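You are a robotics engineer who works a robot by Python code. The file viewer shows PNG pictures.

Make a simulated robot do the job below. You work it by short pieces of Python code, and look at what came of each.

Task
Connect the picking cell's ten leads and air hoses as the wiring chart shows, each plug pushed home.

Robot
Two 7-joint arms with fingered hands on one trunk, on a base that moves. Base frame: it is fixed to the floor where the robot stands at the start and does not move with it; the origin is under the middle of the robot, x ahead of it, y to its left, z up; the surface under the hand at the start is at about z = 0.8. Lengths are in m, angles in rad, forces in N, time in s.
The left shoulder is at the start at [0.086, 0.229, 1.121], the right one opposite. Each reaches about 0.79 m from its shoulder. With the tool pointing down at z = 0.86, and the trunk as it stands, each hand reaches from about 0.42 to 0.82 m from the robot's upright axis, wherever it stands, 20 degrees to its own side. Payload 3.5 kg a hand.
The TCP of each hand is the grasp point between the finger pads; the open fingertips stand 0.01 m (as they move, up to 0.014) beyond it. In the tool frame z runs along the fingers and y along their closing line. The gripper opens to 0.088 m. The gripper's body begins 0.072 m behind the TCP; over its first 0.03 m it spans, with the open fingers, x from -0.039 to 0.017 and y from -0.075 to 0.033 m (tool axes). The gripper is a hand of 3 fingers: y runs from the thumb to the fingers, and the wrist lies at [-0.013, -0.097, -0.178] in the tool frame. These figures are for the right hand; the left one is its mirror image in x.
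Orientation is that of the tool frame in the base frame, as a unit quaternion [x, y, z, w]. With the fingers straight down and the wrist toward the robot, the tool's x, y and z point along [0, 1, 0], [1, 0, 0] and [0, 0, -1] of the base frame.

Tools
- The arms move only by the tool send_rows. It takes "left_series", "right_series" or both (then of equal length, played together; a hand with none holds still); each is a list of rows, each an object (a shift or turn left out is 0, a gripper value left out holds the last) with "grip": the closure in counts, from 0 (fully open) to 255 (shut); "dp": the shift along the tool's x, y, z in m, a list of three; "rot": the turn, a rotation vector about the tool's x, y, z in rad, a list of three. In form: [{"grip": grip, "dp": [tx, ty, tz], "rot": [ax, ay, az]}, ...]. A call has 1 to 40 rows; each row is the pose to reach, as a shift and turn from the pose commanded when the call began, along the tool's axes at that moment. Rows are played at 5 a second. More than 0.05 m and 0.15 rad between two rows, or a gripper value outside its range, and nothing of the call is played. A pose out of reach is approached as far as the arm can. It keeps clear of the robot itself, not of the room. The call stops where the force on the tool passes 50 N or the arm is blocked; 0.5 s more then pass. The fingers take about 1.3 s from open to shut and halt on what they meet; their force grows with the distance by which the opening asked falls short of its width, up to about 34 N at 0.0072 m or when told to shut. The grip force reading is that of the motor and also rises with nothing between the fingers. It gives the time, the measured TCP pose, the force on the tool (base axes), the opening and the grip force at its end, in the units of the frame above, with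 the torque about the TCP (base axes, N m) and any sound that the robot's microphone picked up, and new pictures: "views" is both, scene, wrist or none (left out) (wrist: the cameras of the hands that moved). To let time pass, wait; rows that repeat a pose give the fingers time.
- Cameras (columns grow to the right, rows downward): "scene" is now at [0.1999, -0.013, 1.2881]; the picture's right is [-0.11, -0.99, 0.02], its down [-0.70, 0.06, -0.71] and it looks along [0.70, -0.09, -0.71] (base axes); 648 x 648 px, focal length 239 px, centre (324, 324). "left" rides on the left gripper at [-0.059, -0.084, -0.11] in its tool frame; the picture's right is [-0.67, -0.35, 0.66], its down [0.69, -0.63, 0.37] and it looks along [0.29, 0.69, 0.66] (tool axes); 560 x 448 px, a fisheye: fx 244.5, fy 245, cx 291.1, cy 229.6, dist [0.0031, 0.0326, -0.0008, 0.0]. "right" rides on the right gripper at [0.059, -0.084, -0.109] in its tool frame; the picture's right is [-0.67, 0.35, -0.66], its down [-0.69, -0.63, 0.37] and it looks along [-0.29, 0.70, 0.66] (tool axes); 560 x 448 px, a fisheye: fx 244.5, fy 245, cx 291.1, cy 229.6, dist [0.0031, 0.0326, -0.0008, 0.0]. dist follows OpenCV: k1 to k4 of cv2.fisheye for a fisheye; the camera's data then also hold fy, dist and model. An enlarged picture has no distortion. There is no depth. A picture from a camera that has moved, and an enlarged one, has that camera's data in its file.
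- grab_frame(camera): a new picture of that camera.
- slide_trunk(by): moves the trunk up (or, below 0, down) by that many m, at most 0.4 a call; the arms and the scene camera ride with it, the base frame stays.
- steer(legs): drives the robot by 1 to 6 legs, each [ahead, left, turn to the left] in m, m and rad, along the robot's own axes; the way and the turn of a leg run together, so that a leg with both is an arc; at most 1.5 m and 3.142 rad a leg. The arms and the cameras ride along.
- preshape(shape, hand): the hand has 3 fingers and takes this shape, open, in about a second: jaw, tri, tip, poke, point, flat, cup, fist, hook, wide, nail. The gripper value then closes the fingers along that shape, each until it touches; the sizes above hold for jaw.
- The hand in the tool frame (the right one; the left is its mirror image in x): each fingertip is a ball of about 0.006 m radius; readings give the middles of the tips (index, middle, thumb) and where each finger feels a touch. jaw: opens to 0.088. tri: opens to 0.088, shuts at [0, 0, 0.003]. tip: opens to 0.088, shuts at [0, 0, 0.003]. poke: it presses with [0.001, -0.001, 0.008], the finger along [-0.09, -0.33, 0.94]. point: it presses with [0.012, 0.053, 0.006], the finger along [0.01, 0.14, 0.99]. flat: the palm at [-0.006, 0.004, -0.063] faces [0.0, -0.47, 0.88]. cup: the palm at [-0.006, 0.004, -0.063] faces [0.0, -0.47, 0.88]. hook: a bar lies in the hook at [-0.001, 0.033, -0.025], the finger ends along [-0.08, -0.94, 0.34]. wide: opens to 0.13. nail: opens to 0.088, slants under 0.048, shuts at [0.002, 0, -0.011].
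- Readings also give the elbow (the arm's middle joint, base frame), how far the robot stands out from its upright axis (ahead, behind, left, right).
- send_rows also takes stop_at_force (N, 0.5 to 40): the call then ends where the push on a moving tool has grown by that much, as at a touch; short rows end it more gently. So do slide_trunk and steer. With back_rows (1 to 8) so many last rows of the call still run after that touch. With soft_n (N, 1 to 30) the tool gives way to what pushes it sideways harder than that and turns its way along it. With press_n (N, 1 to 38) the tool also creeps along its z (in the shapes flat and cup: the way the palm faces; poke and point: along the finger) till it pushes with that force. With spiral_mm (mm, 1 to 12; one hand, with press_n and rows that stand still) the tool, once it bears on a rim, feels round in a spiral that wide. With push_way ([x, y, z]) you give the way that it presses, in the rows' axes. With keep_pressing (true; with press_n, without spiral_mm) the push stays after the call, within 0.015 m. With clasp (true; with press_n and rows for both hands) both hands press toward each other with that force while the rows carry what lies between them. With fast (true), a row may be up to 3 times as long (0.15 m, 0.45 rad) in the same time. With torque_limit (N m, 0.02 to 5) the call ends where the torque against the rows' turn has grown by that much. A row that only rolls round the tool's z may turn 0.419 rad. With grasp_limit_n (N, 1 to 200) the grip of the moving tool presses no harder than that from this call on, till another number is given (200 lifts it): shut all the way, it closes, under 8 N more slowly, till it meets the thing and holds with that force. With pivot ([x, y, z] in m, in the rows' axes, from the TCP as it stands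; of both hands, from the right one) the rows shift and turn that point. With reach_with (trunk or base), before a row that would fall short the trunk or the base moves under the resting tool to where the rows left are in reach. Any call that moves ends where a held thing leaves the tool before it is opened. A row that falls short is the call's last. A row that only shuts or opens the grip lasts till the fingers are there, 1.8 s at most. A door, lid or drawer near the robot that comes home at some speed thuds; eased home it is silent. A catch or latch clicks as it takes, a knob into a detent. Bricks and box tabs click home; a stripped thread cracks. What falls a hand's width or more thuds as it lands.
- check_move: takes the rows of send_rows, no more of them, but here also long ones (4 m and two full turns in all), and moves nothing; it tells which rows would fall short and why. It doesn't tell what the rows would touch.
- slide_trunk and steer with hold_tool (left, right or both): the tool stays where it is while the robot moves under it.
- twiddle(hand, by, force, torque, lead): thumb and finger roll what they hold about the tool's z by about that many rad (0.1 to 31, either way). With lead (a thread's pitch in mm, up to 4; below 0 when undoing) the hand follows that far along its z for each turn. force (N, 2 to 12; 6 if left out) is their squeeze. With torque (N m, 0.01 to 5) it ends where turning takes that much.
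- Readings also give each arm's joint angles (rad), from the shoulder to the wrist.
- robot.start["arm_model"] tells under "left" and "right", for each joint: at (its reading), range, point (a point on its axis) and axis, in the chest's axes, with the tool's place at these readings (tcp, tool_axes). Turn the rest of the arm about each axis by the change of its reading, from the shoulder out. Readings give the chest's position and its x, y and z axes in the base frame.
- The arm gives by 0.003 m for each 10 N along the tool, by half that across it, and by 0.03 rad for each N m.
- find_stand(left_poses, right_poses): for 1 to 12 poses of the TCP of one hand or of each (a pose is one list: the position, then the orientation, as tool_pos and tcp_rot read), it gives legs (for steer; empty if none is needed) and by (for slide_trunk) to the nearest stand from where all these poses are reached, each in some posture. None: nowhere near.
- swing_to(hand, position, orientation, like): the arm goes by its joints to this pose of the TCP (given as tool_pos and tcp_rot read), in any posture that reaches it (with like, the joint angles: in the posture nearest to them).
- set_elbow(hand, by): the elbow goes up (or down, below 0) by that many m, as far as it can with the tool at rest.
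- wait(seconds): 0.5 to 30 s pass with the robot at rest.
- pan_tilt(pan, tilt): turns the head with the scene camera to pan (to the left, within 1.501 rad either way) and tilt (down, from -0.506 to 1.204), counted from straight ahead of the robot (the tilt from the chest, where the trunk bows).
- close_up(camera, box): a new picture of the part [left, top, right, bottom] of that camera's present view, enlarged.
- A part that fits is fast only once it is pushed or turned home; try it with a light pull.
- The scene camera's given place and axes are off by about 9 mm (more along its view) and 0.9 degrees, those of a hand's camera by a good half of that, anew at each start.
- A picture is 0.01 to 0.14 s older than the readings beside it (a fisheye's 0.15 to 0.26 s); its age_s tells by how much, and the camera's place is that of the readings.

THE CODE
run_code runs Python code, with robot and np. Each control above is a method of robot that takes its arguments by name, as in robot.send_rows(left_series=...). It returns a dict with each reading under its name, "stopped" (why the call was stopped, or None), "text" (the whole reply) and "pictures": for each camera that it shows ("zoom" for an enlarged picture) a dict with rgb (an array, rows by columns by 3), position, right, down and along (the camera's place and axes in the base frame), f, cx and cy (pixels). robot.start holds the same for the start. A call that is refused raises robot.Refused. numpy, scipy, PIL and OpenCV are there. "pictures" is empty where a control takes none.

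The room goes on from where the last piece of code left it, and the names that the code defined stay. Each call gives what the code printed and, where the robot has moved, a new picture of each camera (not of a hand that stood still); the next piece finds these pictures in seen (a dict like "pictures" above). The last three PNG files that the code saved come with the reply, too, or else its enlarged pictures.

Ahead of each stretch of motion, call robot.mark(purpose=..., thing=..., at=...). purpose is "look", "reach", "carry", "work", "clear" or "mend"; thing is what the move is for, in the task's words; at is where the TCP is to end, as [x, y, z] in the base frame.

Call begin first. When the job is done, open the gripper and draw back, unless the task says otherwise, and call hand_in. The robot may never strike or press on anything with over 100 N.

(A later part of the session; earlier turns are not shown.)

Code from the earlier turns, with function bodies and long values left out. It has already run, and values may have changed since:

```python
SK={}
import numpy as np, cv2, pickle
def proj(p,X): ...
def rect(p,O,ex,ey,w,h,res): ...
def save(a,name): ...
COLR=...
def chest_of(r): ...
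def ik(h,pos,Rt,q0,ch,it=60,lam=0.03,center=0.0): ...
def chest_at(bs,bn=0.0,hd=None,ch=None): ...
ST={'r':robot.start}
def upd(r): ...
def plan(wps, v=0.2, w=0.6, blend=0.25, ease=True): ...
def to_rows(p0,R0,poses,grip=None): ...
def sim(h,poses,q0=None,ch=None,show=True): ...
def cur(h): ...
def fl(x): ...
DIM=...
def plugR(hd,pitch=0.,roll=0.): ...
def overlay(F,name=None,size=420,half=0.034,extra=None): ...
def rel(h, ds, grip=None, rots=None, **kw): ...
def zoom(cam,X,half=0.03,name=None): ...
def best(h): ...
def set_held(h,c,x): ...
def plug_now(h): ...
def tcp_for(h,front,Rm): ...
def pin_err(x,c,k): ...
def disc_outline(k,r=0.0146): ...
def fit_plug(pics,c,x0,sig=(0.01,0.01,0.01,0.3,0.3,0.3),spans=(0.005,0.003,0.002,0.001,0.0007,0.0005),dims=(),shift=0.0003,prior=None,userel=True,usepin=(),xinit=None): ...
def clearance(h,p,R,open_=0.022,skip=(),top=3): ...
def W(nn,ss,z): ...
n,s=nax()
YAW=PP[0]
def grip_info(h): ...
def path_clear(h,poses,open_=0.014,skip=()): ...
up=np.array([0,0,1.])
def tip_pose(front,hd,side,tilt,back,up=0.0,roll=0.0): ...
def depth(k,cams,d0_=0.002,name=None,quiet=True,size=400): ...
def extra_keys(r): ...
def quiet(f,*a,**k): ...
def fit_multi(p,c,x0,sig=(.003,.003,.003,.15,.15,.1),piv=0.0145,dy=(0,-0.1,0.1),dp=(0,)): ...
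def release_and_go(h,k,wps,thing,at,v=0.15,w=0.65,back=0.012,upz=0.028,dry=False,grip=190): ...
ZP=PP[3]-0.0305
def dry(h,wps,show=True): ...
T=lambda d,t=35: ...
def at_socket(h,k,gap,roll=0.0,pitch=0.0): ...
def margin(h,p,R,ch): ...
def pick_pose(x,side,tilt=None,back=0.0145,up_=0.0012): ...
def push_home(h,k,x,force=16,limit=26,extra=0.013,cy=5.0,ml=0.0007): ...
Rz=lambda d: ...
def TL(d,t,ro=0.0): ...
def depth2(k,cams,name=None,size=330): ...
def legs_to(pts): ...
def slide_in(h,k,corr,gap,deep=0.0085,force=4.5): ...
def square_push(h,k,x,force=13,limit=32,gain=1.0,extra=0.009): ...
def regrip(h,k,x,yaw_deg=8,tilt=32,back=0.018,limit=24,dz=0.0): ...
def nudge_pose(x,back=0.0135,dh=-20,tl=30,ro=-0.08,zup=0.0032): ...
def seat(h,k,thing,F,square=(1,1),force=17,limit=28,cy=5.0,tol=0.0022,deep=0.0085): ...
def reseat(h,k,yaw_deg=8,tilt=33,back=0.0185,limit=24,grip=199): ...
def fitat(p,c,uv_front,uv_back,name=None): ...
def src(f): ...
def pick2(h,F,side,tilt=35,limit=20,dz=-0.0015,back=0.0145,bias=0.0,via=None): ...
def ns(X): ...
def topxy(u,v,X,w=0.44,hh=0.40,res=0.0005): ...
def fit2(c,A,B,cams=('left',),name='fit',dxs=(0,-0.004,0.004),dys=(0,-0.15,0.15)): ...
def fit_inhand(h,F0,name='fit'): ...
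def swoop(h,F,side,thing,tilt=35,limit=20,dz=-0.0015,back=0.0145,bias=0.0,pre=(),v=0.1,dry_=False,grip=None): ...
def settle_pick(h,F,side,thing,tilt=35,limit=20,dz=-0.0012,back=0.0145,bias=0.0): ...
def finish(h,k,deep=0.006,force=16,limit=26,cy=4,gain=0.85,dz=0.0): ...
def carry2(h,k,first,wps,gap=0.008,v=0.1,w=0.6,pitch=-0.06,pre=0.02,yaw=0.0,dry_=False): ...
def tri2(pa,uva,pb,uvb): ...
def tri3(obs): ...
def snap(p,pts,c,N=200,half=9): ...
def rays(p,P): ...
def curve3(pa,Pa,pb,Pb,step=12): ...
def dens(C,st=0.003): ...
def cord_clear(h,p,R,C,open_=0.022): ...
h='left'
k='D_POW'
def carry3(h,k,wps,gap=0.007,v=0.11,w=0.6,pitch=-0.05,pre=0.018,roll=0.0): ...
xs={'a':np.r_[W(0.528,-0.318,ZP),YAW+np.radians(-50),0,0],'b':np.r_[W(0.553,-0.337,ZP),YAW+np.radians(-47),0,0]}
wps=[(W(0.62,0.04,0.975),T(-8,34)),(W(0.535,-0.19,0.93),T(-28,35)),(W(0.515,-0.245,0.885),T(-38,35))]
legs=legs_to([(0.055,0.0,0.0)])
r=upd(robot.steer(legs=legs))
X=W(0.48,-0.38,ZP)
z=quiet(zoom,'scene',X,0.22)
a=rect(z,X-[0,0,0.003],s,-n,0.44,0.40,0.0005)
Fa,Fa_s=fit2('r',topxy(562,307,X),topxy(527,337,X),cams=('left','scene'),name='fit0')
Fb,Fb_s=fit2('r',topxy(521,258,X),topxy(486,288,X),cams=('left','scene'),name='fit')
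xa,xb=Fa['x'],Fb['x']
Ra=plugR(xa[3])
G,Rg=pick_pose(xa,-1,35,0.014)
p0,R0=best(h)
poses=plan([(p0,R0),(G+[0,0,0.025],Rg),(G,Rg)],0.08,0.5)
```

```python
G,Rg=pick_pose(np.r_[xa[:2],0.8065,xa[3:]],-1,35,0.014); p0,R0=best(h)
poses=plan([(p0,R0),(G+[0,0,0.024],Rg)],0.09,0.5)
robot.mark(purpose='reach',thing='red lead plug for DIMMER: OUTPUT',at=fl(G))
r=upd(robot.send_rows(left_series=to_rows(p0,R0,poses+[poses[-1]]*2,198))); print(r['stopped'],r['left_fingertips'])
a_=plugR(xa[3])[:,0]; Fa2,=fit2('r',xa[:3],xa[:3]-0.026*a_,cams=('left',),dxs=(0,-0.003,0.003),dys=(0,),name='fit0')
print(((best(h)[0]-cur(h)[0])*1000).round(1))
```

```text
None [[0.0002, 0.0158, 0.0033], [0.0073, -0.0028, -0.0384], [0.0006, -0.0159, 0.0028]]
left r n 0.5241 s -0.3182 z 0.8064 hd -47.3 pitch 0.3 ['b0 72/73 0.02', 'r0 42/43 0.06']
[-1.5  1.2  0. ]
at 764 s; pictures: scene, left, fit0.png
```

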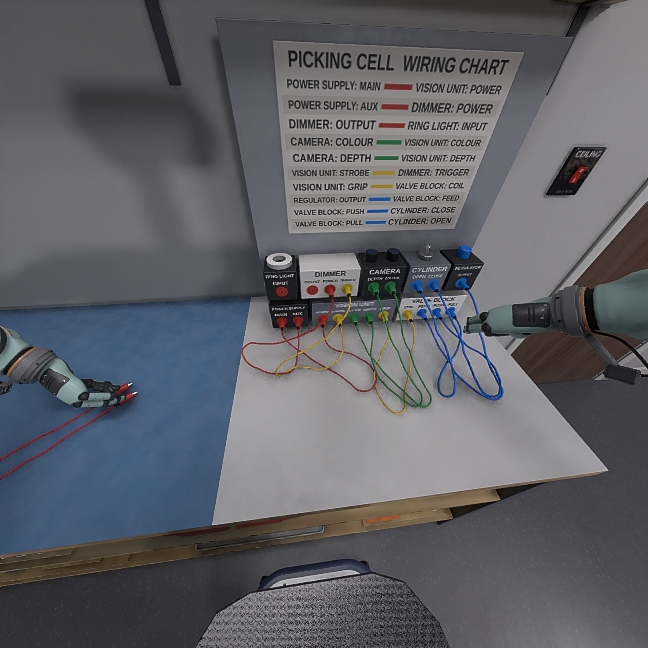

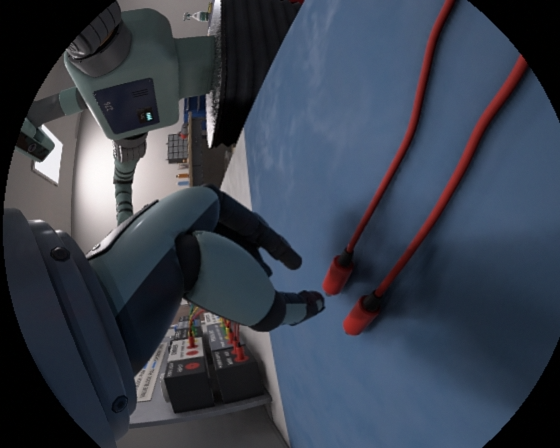

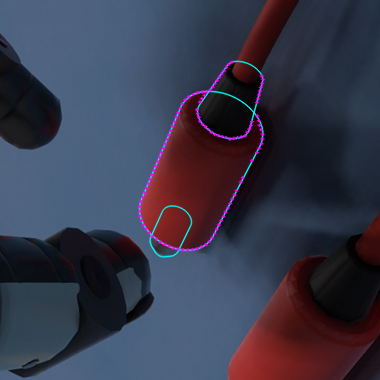

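```python
Fh=settle_pick('left',Fa2,-1,'red lead plug for DIMMER: OUTPUT',limit=20,back=0.014,dz=-0.0018); print(ST['r']['left_fingertips'])
```

```text
fix l261 [ 0.1 -1.6  1.3 -1.2 -0.1  0.4] ['MAIN', 'RING', 'AUX', 'D_OUT', 'V_POW', 'D_POW', 'D_TRIG'] rms 0.44
11 None {'stops so far': 1} tcp err [ 0.4 -0.6  0.1]
moved [ 1.4 -2.3 -0.1] [ 2.3 -0.1 -0. ] ['b0 39/40 0.05', 'r0 44/44 0.05']
gf 20.1 w 0.0051 F [-1.7, 0.1, 7.9]
   idx tip [-15.2  -9.8   0.5] touch [-14.1  -8.   -2. ]
   mid tip [-35.1   6.5  42.4] touch None
   th tip [-14.6  10.3   1.8] touch [-15.3   7.    2.4]
[[-0.0006, 0.0122, 0.0039], [0.0064, -0.0027, -0.0424], [0.0, -0.0079, 0.0025]]
at 767 s; pictures: scene, left, fit.png
```

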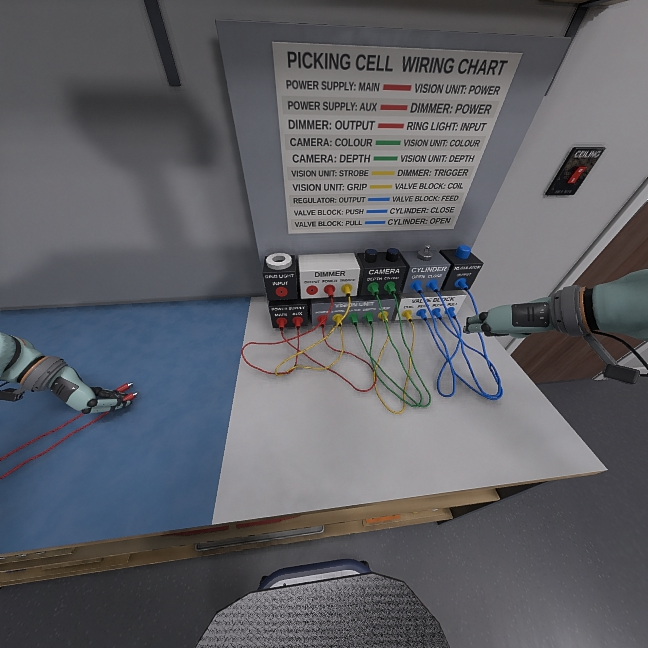

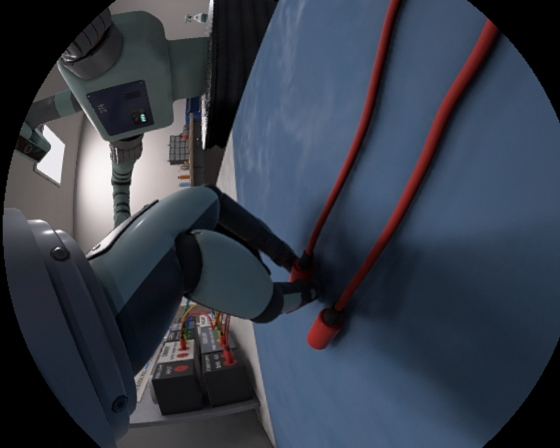

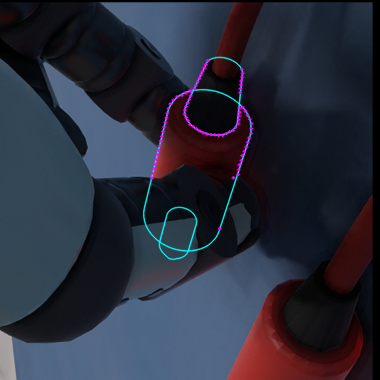

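```python
k='D_OUT'; p0,R0=best(h)
def carry4(h,k,wps,gap=0.007,v=0.11,w=0.6,pitch=-0.07,pre=0.018,roll=0.0,yaw=0.0,dry_=False):
    p0,R0=best(h); Rm=plugR(YAW+yaw,pitch,roll); pe,Re=tcp_for(h,SK[k]-n*gap-plugR(YAW)[:,0]*DIM['r']['Lp']-up*0.001,Rm)
    wp=[(p0+[0,0,0.003],R0)]+list(wps)+[(pe-pre*n+[0,0,0.002],Re),(pe,Re)]
    poses=[wp[0]]+plan(wp,v,w); print('rows',len(poses),'clear',path_clear(h,poses[6:]),'home',clearance(h,*at_socket(h,k,-DIM[COLR[k]]['Lp'],roll),0.014,top=3))
    rows=to_rows(p0,R0,poses+[poses[-1]]*2); c=robot.check_move(**{h+'_series':rows})
    if dry_ or 'every row is in reach' not in c['text']: print(c['text']); sim(h,poses); return None
    return upd(robot.send_rows(**{h+'_series':rows}))
def arrive(h,k,thing):
    r=ST['r']; print(r['stopped'],extra_keys(r),r[h+'_gripper_force'],r[h+'_fingertips'])
    x0=quiet(plug_now,h); Fh=fit_multi(quiet(zoom,h,x0[:3]-0.011*n,0.028),'r',x0,dy=(0,-0.15,0.15),dp=(0,0.18)); quiet(set_held,h,'r',Fh['x']); print(pin_err(Fh['x'],'r',k),Fh['inl']); grip_info(h)
    overlay(Fh,'fit0',size=380,half=0.028,extra=[disc_outline(k)])
    if not (Fh['score']>62 and abs(Fh['x'][4])<0.3 and abs((Fh['x'][3]-YAW))<0.3): return Fh,False
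    return seat(h,k,thing,Fh,square=(0.9,0.8),force=17,limit=28,cy=4,deep=0.006,tol=0.003)
wps=[(p0+[0,0,0.025]+0.008*s+0.005*n,R0),(W(0.548,-0.245,0.868),T(-45,36)),(W(0.585,-0.12,0.925),T(-34,37)),(W(0.62,0.045,0.946),T(-10,38))]
robot.mark(purpose='carry',thing='red lead plug to DIMMER: OUTPUT',at=fl(at_socket(h,k,0.007)[0]))
r=carry4(h,k,wps,v=0.115,yaw=0.05)
if r: F,ok=arrive(h,k,'red plug into DIMMER: OUTPUT'); print(ok)
```

```text
rows 25 clear [(13, 'pip', 'plug_D_POW'), (14, 'dip', 'plug_D_POW'), (20, 'idx', 'plug_D_POW'), (25, 'idx', 'units')] home [('th', 'units', 8), ('pip', 'plug_D_POW', 9), ('idx', 'units', 10)]
None {'stops so far': 1} 9.3 [[0.0, 0.011, 0.0042], [0.0072, -0.0026, -0.0497], [-0.0004, -0.0104, 0.0027]]
tip gap 6.3 right -0.7 up -4.9 mm; yaw 0.5 pitch 0.0 roll 0.4 ['b0 37/37 0.02', 'r0 46/46 0.05']
gf 9.3 w 0.0041 F [0.1, 1.2, -0.2]
   idx tip [-13.5 -10.2   1. ] touch [-13.4  -7.2   1.1]
   mid tip [-35.    4.1  50.7] touch None
   th tip [-14.6  11.2   1.8] touch [-13.9   7.2   0.9]
   tip gap 1.8 right 0.6 up 0.5 mm; yaw 0.2 pitch 0.3 roll 0.5 ['b0 37/37 0.02', 'r0 39/41 0.06']
slide: stopped in row 7 (left hand): the force  8 F [-1.4, 0.9, -0.5] gf 19.0 [-0.0008, -0.0083, 0.0033] {'stops so far': 1}
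   tip gap -3.0 right -0.3 up 0.4 mm; yaw 1.8 pitch 0.8 roll 0.5 ['b0 37/39 0.02', 'r0 36/37 0.03']
NOT IN
False
at 777 s; pictures: scene, left, fit0.png, fit.png
```

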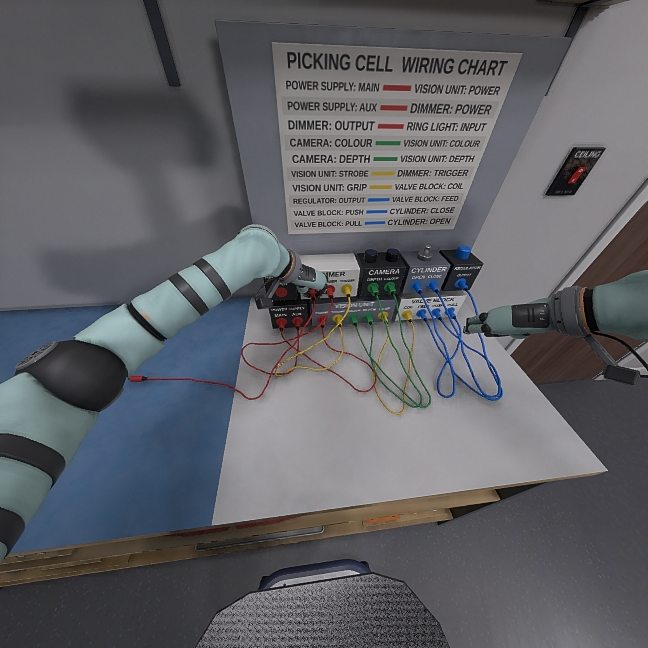

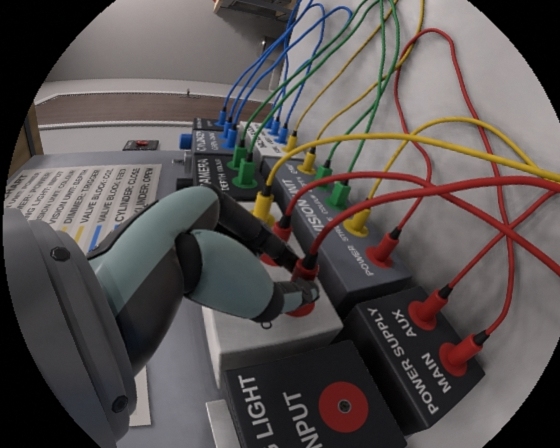

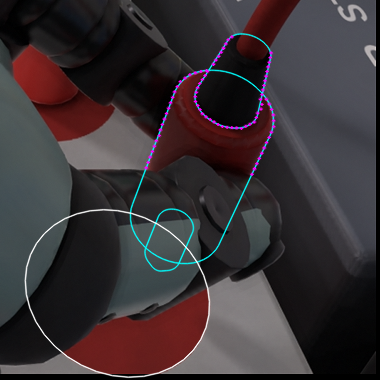

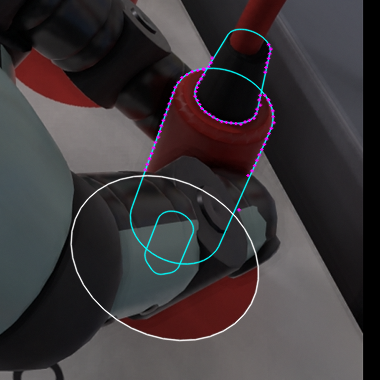

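```python
r=push_home(h,k,F['x'],force=17,limit=30,cy=4)
g,F=depth(k,[h],name='fit'); quiet(set_held,h,'r',F['x']); grip_info(h)
```

```text
stopped in row 9 (left hand): the force  F [-6.1, 0.1, 0.1] gf 29.8 {'stops so far': 1}
D_OUT shoulder gap -1.2 mm +-0.34 ['b0 23/51 0.32', 'r0 12/16 0.08']
gf 29.8 w 0.004 F [-6.1, 0.1, 0.1]
   idx tip [-15.2  -9.2   1.9] touch [-14.1 -10.    1.2]
   mid tip [-35.6   6.   50.9] touch None
   th tip [-19.    7.8   0.8] touch [-19.4   4.2   0.1]
at 779 s; pictures: scene, left, fit.png
```

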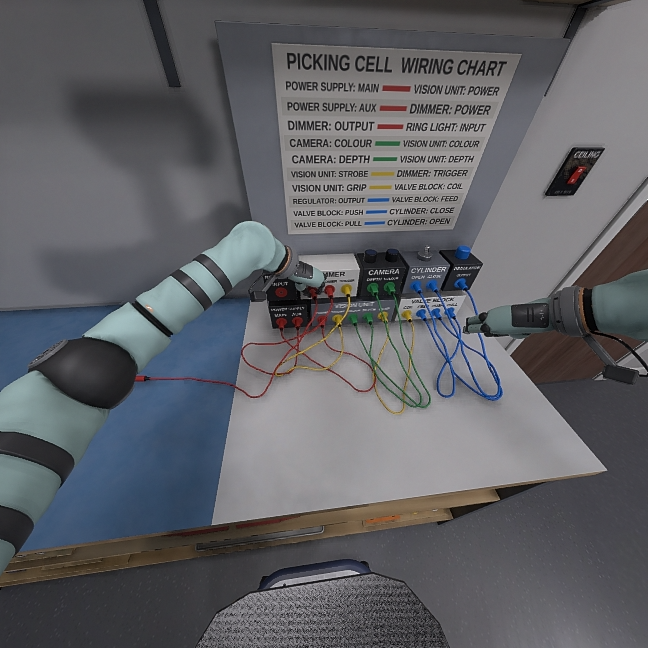

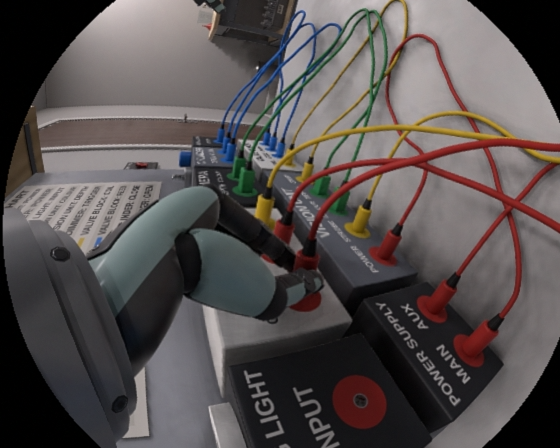

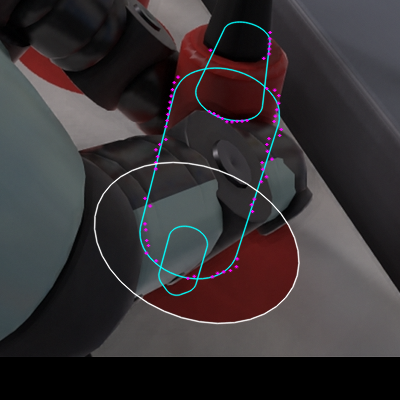

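```python
g,F,im=depth2(k,[h],name='fit'); quiet(set_held,h,'r',F['x']); grip_info(h)
```

```text
D_OUT gap 4.5 mm  yaw 8.1 pitch -0.4 ['b0 36/37 0.02', 'r0 37/40 0.07']
gf 29.8 w 0.004 F [-6.1, 0.1, 0.1]
   idx tip [-10.6  -7.6   2.4] touch [-9.5 -8.6  1.7]
   mid tip [-27.7  10.   51.8] touch None
   th tip [-12.    9.7   1.4] touch [-12.9   6.2   0.7]
at 779 s; pictures: 2697_zoom.png
```

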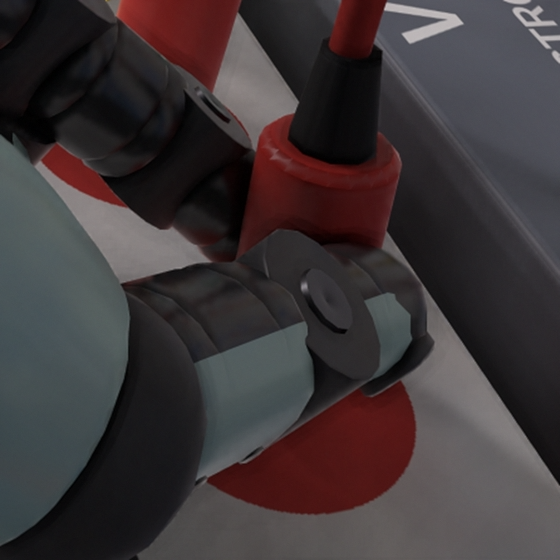

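```python
robot.mark(purpose='mend',thing='new grip on the red plug that stalled in DIMMER: OUTPUT',at=fl(SK[k]-0.024*n))
Fh=reseat(h,k)
```

```text
D_OUT gap 4.7 mm  yaw 3.2 pitch 2.1 ['b0 58/63 0.03', 'r0 41/42 0.04']
clear [('dip', 'plug_D_POW', 7), ('pip', 'plug_D_POW', 9), ('idx', 'plug_D_POW', 13)] [-8.5 -2.4 -3.5]
None [[-0.001, 0.0093, 0.0025], [0.007, -0.003, -0.0452], [-0.0004, -0.011, 0.0024]]
   tip gap -4.5 right -0.1 up 0.3 mm; yaw 0.4 pitch 2.6 roll -0.0 ['b0 30/30 0.02', 'r0 38/38 0.05']
gf 24.0 w 0.0086 F [0.8, 1.9, -0.1]
   idx tip [-20.3 -10.2  -0. ] touch [-20.1  -7.   -0.1]
   mid tip [-35.3   4.7  45.2] touch None
   th tip [-16.9   9.8   0.2] touch [-17.7   6.4   0.3]
at 784 s; pictures: scene, left, fit.png
```

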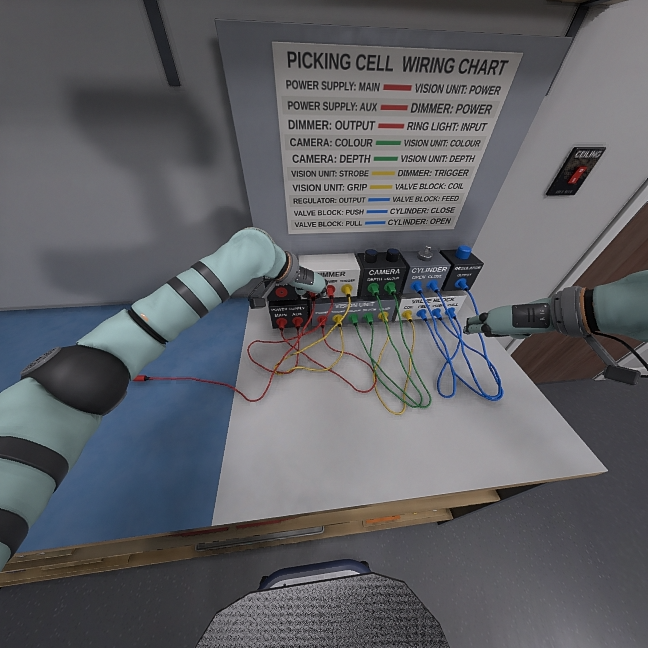

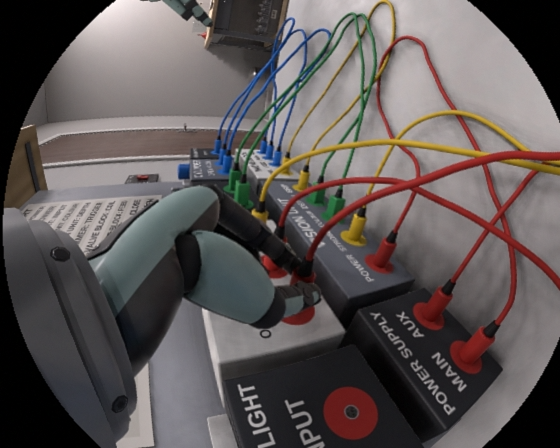

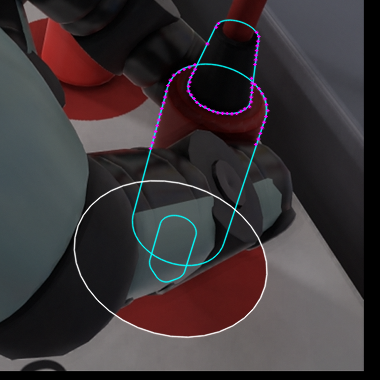

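```python
robot.mark(purpose='work',thing='red plug into DIMMER: OUTPUT',at=fl(SK[k]-0.018*n))
r=push_home(h,k,Fh['x'],force=20,limit=32,cy=2.5,ml=0.001)
g,F,im=depth2(k,[h]); save(im if isinstance(im,np.ndarray) else np.hstack(im),'fit'); quiet(set_held,h,'r',F['x']); grip_info(h)
```

```text
no stop F [-17.7, 1.3, 0.9] gf 31.4 {'stops so far': 1}
D_OUT gap 4.5 mm  yaw -5.6 pitch -6.5 ['b0 27/45 0.22', 'r0 16/20 0.05']
gf 31.4 w 0.0078 F [-17.7, 1.3, 0.9]
   idx tip [-10.4 -12.8   0.9] touch [-10.1 -10.3  -0.3]
   mid tip [-35.9  -1.1  46.6] touch None
   th tip [-16.4   5.   -3.7] touch [-16.3   2.   -2.6]
at 786 s; pictures: scene, left, fit.png
```

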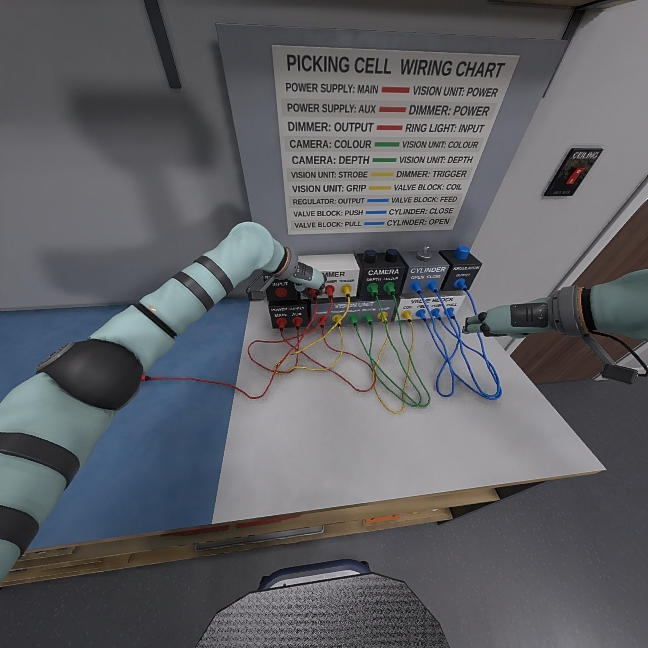

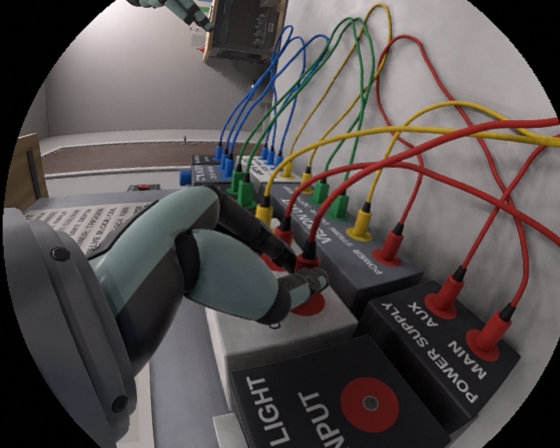

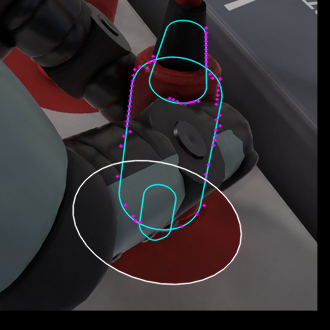

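```python
def sock_fit(k,cams,gaps=(0.0,0.0045),yaws=(-0.15,0,0.15),pits=(-0.1,0.05),name='fit'):
    c=COLR[k]; Lp=DIM[c]['Lp']; P=[quiet(zoom,cm,SK[k]-0.02*n,0.026) for cm in cams]; Fs=[]
    for g_ in gaps:
        for y_ in yaws:
            for p_ in pits:
                a=plugR(YAW+y_,p_)[:,0]; xi=np.r_[SK[k]+0.001*n-(g_+0.001)*a,YAW+y_,p_,0]
                Fs.append(fit_plug(P[:1],c,xi,sig=(.003,.002,.002,.15,.15,.05),spans=(0.002,0.001,0.0007,0.0005),shift=0.0002))
    F=max(Fs,key=lambda F:F['score'])
    if len(P)>1: F=fit_plug(P,c,F['x'],sig=(.003,.002,.002,.15,.15,.05),spans=(0.001,0.0007,0.0005),shift=0.0003)
    x=F['x']; d=x[:3]-SK[k]; print(k,'gap %.1f right %.1f up %.1f yaw %.1f pitch %.1f'%(-d@n*1000,d@s*1000,d[2]*1000,np.degrees(x[3]-YAW),np.degrees(x[4])),F['inl'])
    if name: overlay(F,name,size=420,half=0.026,extra=[disc_outline(k)])
    return F
F=sock_fit(k,['left','scene']); quiet(set_held,h,'r',F['x']); grip_info(h); print(ST['r']['left_ft_torque'],ST['r'].get('left_mean force'))
```

```text
D_OUT gap 3.8 right 0.7 up 0.0 yaw 8.2 pitch 1.2 ['b0 30/31 0.05', 'r0 41/42 0.04', 'b1 46/74 0.15', 'r1 35/35 0.07']
gf 31.4 w 0.0078 F [-17.7, 1.3, 0.9]
   idx tip [-13.5  -9.3   2.6] touch [-12.8  -6.9   1.3]
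   mid tip [-29.2   6.8  51.2] touch None
   th tip [-15.6   9.5  -1.3] touch [-16.1   6.5  -0.2]
[0.07, 0.05, -0.09] None
at 786 s; pictures: fit.png
```

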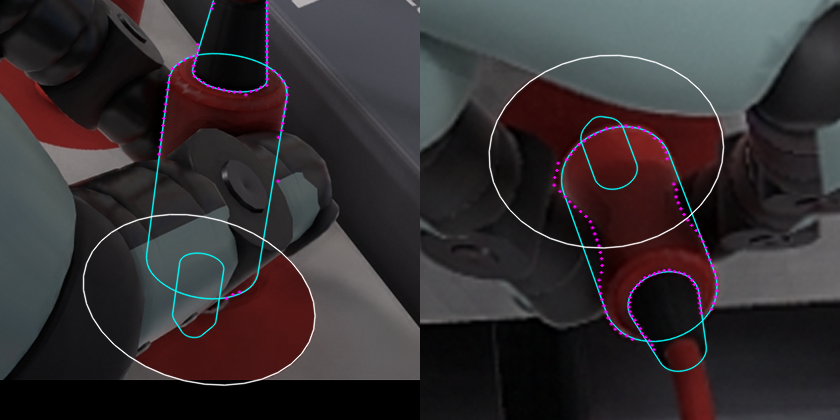

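```python
p0,R0=best(h); piv=SK[k]; poses=[]
for u,adv in [(0.25,0),(0.5,0),(0.75,0.0003),(1,0.0006),(1,0.001),(1,0.001),(1,0.001)]:
    Ru=Rz(-7*u); poses.append((piv+Ru@(p0-piv)+adv*n-0.0005*u*s,Ru@R0))
print(clearance(h,poses[-1][0]+0.004*n,poses[-1][1],0.014,top=4))
r=upd(robot.send_rows(left_series=to_rows(p0,R0,poses),stop_at_force=12)); print(r['stopped'],extra_keys(r),r['left_ft_force'],r['left_ft_torque'])
F=sock_fit(k,['left']); quiet(set_held,h,'r',F['x']); grip_info(h)
```

```text
[('th', 'units', -2), ('th2', 'units', 1), ('th3', 'units', 4), ('idx', 'units', 6)]
None {'stops so far': 1} [-13.4, 0.0, 1.2] [0.01, -0.01, -0.13]
D_OUT gap 3.9 right 0.5 up 0.4 yaw 7.3 pitch 1.2 ['b0 31/34 0.03', 'r0 45/45 0.03']
gf 32.0 w 0.0077 F [-13.4, 0.0, 1.2]
   idx tip [-12.3  -9.2   2.4] touch [-12.3  -6.9   1.8]
   mid tip [-27.1   9.9  51. ] touch None
   th tip [-16.1   9.7  -1. ] touch [-16.2   6.3   0.1]
at 788 s; pictures: scene, left, fit.png
```

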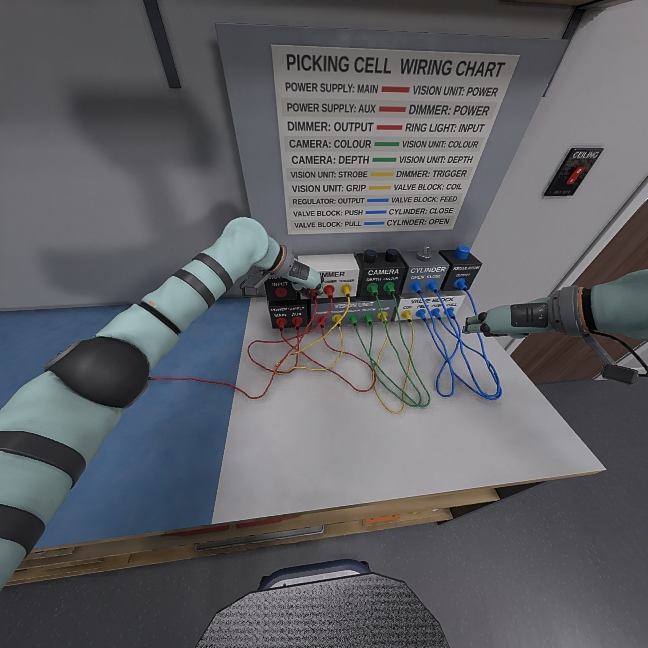

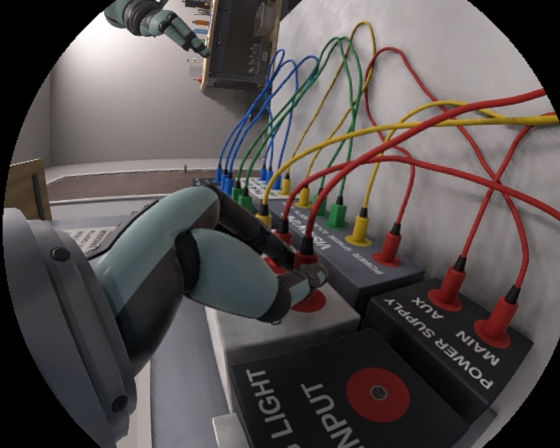

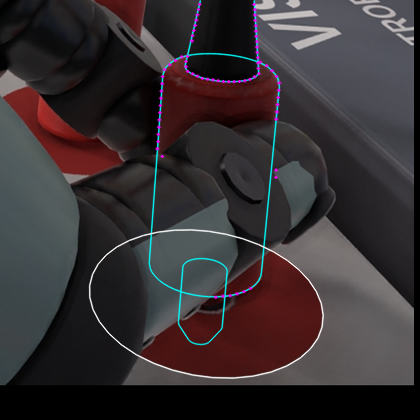

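```python
r=rel(h,[-s*0.001+n*0.0003,-s*0.002+n*0.0006,-s*0.003+n*0.001,-s*0.004+n*0.0015,-s*0.004+n*0.002,-s*0.004+n*0.002,-s*0.004+n*0.002],rots=[up*np.radians(a_) for a_ in (0.7,1.4,2.1,2.8,3,3,3)],stop_at_force=12)
f_=np.array(r['left_ft_force']); print(r['stopped'],extra_keys(r),'Fn %.1f Fs %.1f Fz %.1f'%(f_@n,f_@s,f_[2]),r['left_ft_torque'])
F=sock_fit(k,['left']); quiet(set_held,h,'r',F['x']); grip_info(h)
```

```text
None {'stops so far': 1} Fn -16.1 Fs 6.2 Fz 2.1 [-0.04, 0.08, -0.21]
D_OUT gap 3.1 right 0.6 up 0.5 yaw 6.9 pitch -0.4 ['b0 31/33 0.03', 'r0 43/43 0.03']
gf 31.5 w 0.0087 F [-16.9, -3.6, 2.1]
   idx tip [-11.6  -9.7   2.5] touch [-12.6  -7.3   2.1]
   mid tip [-28.4  10.8  50.4] touch None
   th tip [-15.3   9.3   0.4] touch [-16.2   6.2  -0.3]
at 789 s; pictures: scene, fit.png
```

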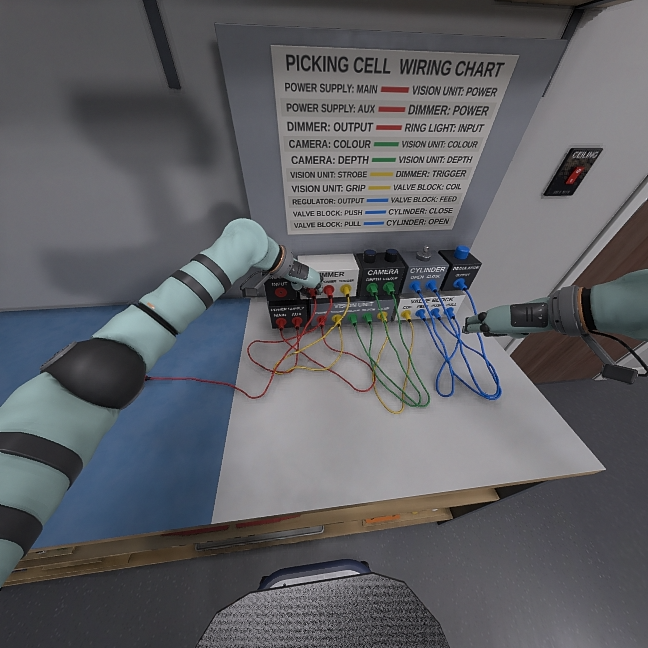

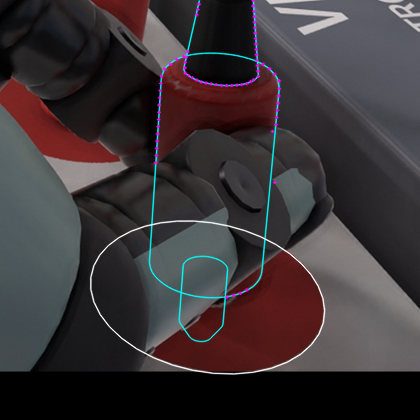

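```python
robot.mark(purpose='mend',thing='new hold behind the red plug that stalled in DIMMER: OUTPUT',at=fl(SK[k]-0.036*n))
r=rel(h,[-n*0.005+s*0.002,-n*0.009+s*0.0035,-n*0.009+s*0.0035,-n*0.009+s*0.0035,-n*0.009+s*0.0035],rots=[up*np.radians(a_) for a_ in (2,4,4,4,4)],grip=[255,255,255,199,199])
f_=np.array(r['left_ft_force']); print(r['stopped'],extra_keys(r),'Fn %.1f Fs %.1f Fz %.1f'%(f_@n,f_@s,f_[2]),r['left_fingertips'])
F=sock_fit(k,['left']); quiet(set_held,h,'r',F['x']); grip_info(h); p0,R0=best(h); print('hand heading',np.degrees(np.arctan2(R0[:,1]@n,R0[:,1]@s)))
```

```text
None {'stops so far': 1} Fn 0.4 Fs 0.3 Fz 0.2 [[-0.0012, 0.016, 0.0032], [0.0071, -0.0042, -0.0422], [-0.0008, -0.016, 0.0028]]
D_OUT gap 2.9 right 0.0 up -0.2 yaw 1.9 pitch 3.4 ['b0 55/56 0.02', 'r0 42/42 0.03']
gf 0.1 w 0.021 F [0.3, -0.4, 0.2]
   idx tip [-14.6 -12.8   0. ] touch None
   mid tip [-24.6  10.7  43.4] touch None
   th tip [-7.3 18.4  0.2] touch None
hand heading -11.049725096084767
at 791 s; pictures: scene, left, fit.png
```

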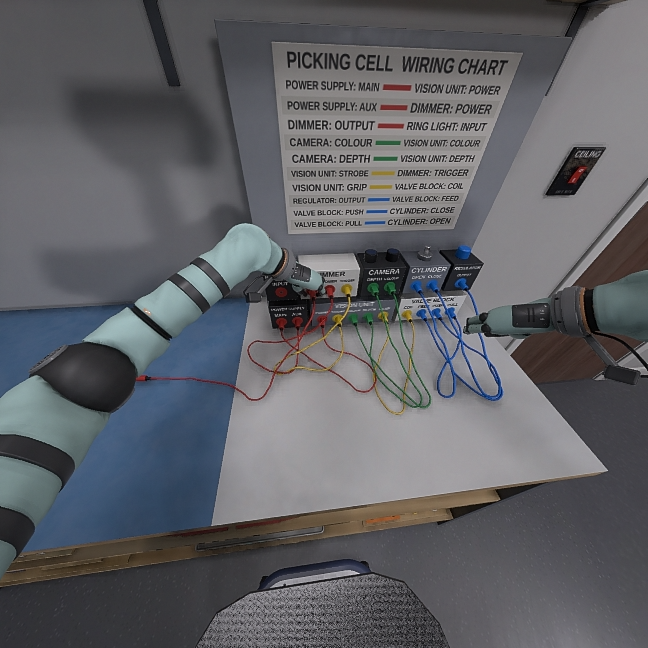

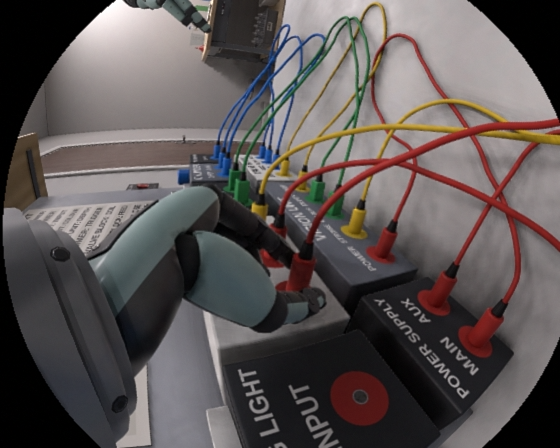

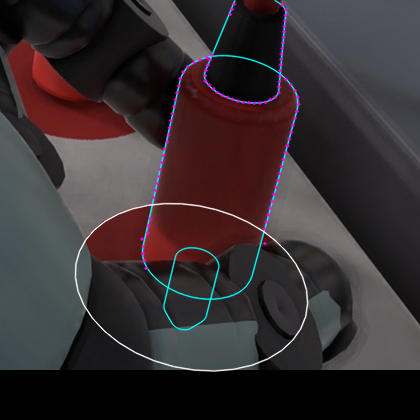

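```python
x=F['x']; a_=plugR(*x[3:6])[:,0]; c_=x[:3]-0.0325*a_
Rh=T(-5,37); Gh=c_-Rh@np.array([0,-0.0003,0.003]); print(clearance(h,Gh,Rh,0.021,top=3),((Gh-p0)*1000).round(1))
poses=plan([(p0,R0),(Gh,Rh)],0.04,0.35); rows=to_rows(p0,R0,poses+[poses[-1]]); rows+=[dict(rows[-1],grip=255)]*3
r=upd(robot.send_rows(left_series=rows,grasp_limit_n=14)); print(r['stopped'],r['left_fingertips'])
quiet(set_held,h,'r',x); grip_info(h)
pw=quiet(zoom,'left',c_+0.008*n,0.026); ps=quiet(zoom,'scene',c_+0.008*n,0.026)
save(np.hstack([cv2.resize(p_['rgb'],(480,480)) for p_ in (pw,ps)]),'fit')
```

```text
[('dip', 'plug_D_POW', 8), ('idx', 'plug_D_POW', 14), ('pip', 'plug_D_POW', 15)] [-22.8  -0.2  -2.1]
None [[-0.0011, 0.0056, 0.0034], [0.0062, -0.0031, -0.0475], [-0.0009, -0.0088, 0.0022]]
gf 13.6 w 0.0027 F [-0.7, 1.3, -0.3]
   idx tip [-34.   -6.4  -0.4] touch [-33.4  -3.1   1.4]
   mid tip [-55.1   5.3  45.8] touch None
   th tip [-32.9   8.    0.5] touch [-31.7   2.8   1.5]
at 795 s; pictures: scene, left, fit.png
```

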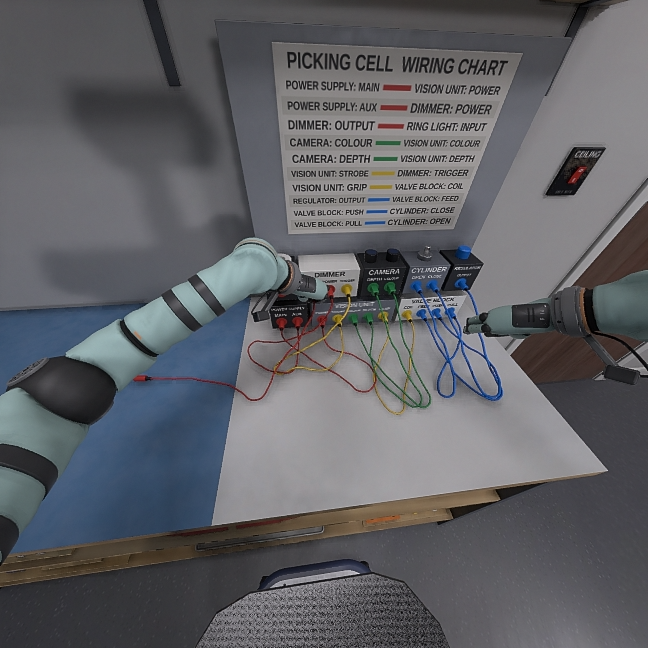

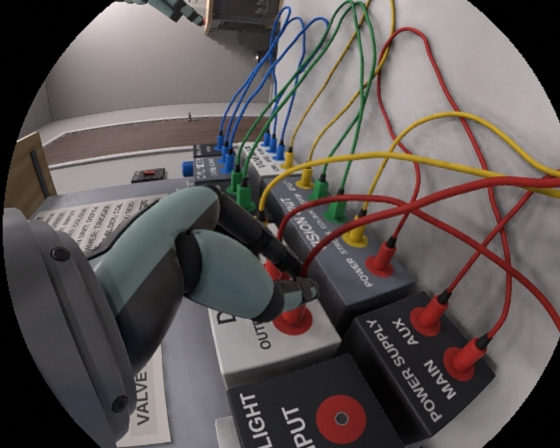

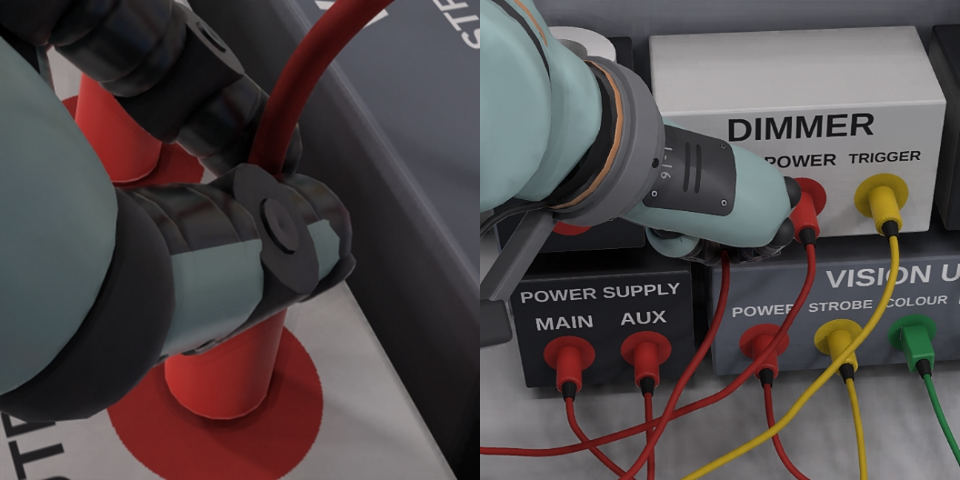

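```python
robot.mark(purpose='work',thing='red plug into DIMMER: OUTPUT',at=fl(SK[k]-0.032*n))
ts=np.arange(0.0015,0.0181,0.0015)
r=rel(h,[n*t-s*(0.0005+0.19*max(0,t-0.002))+up*min(0.002,0.25*t) for t in ts],rots=[up*np.radians(-2.5)*t/0.018 for t in ts],stop_at_force=22,grasp_limit_n=20)
f_=np.array(r['left_ft_force']); print(r['stopped'],extra_keys(r),'Fn %.1f Fs %.1f Fz %.1f'%(f_@n,f_@s,f_[2]),r['left_ft_torque'],r['left_fingertips'])
p0,R0=best(h)
for t in np.array(r['left_fingertips'])[[0,2]]:
    d=p0+R0@t-SK[k]; print('tip n %.1f s %.1f z %.1f'%(d@n*1000,d@s*1000,d[2]*1000))
pw=quiet(zoom,'left',SK[k]-0.02*n,0.026); ps=quiet(zoom,'scene',SK[k]-0.02*n,0.026)
save(np.hstack([cv2.resize(p_['rgb'],(480,480)) for p_ in (pw,ps)]),'fit')
```

```text
stopped in row 12 (left hand): the force on the tool changed by as much as was asked; the commanded pose now lies on the row's line, as far along as the tool got {'stops so far': 1} Fn -8.2 Fs 1.0 Fz 0.6 [-0.03, -0.05, -0.01] [[-0.0017, -0.0009, 0.001], [0.0082, -0.0016, -0.0492], [-0.0094, 0.0022, -0.0006]]
fix l274 [ 1.1 -1.6  0.4 -1.4 -0.1  1. ] ['RING', 'D_OUT', 'MAIN', 'AUX', 'V_POW', 'V_STR'] rms 0.16
tip n -29.4 s 1.3 z -3.2
tip n -36.9 s 3.5 z -6.6
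at 798 s; pictures: scene, left, fit.png
```

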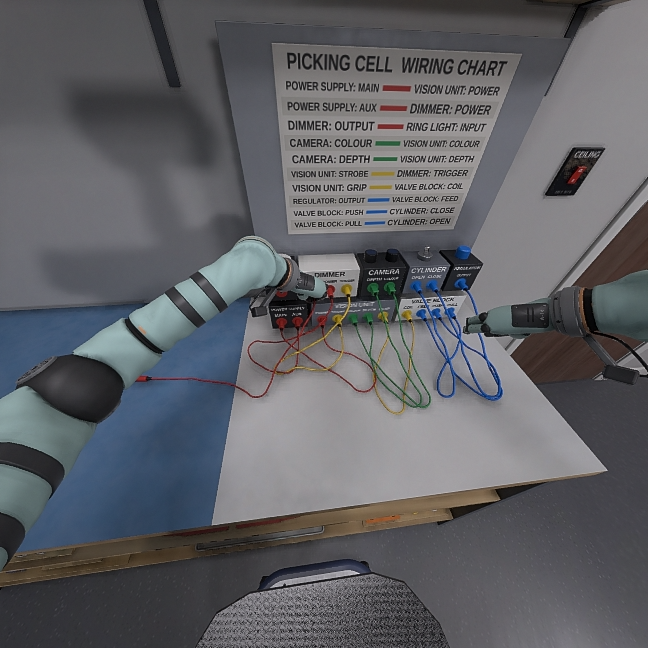

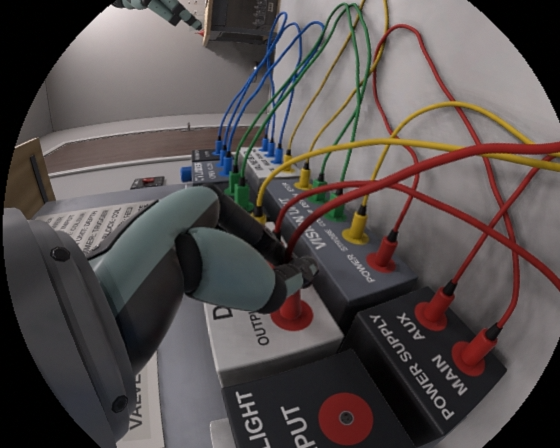

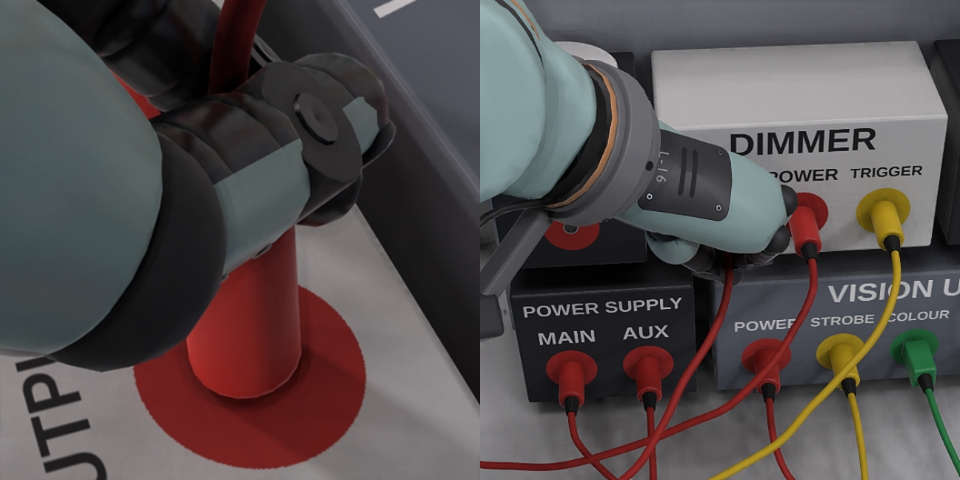

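```python
F=sock_fit(k,['left'],gaps=(0.0,0.0015,0.003),yaws=(-0.1,0,0.1),pits=(-0.1,0,0.1))
print(ST['r'].get('left_touch'),ST['r']['left_gripper_force'])
pw=quiet(zoom,'left',SK[k]-0.003*n,0.016); a=pw['rgb'].copy()
for g_,col in((0,(0,255,0)),(0.003,(0,255,255))):
    for t in np.linspace(0,2*np.pi,60):
        u,v=proj(pw,SK[k]-g_*n+0.00695*(np.cos(t)*s+np.sin(t)*up)); cv2.circle(a,(int(u),int(v)),1,col,-1)
for t in np.linspace(0,2*np.pi,90):
    u,v=proj(pw,SK[k]+0.0146*(np.cos(t)*s+np.sin(t)*up)); cv2.circle(a,(int(u),int(v)),1,(255,255,255),-1)
save(a,'zw')
```

```text
D_OUT gap 2.0 right 1.1 up 0.7 yaw -4.6 pitch -11.1 ['b0 37/39 0.04', 'r0 2/2 0.15']
[[-0.0026, 0.0029, -0.0122], None, None] 20.1
at 798 s; pictures: fit.png, zw.png
```

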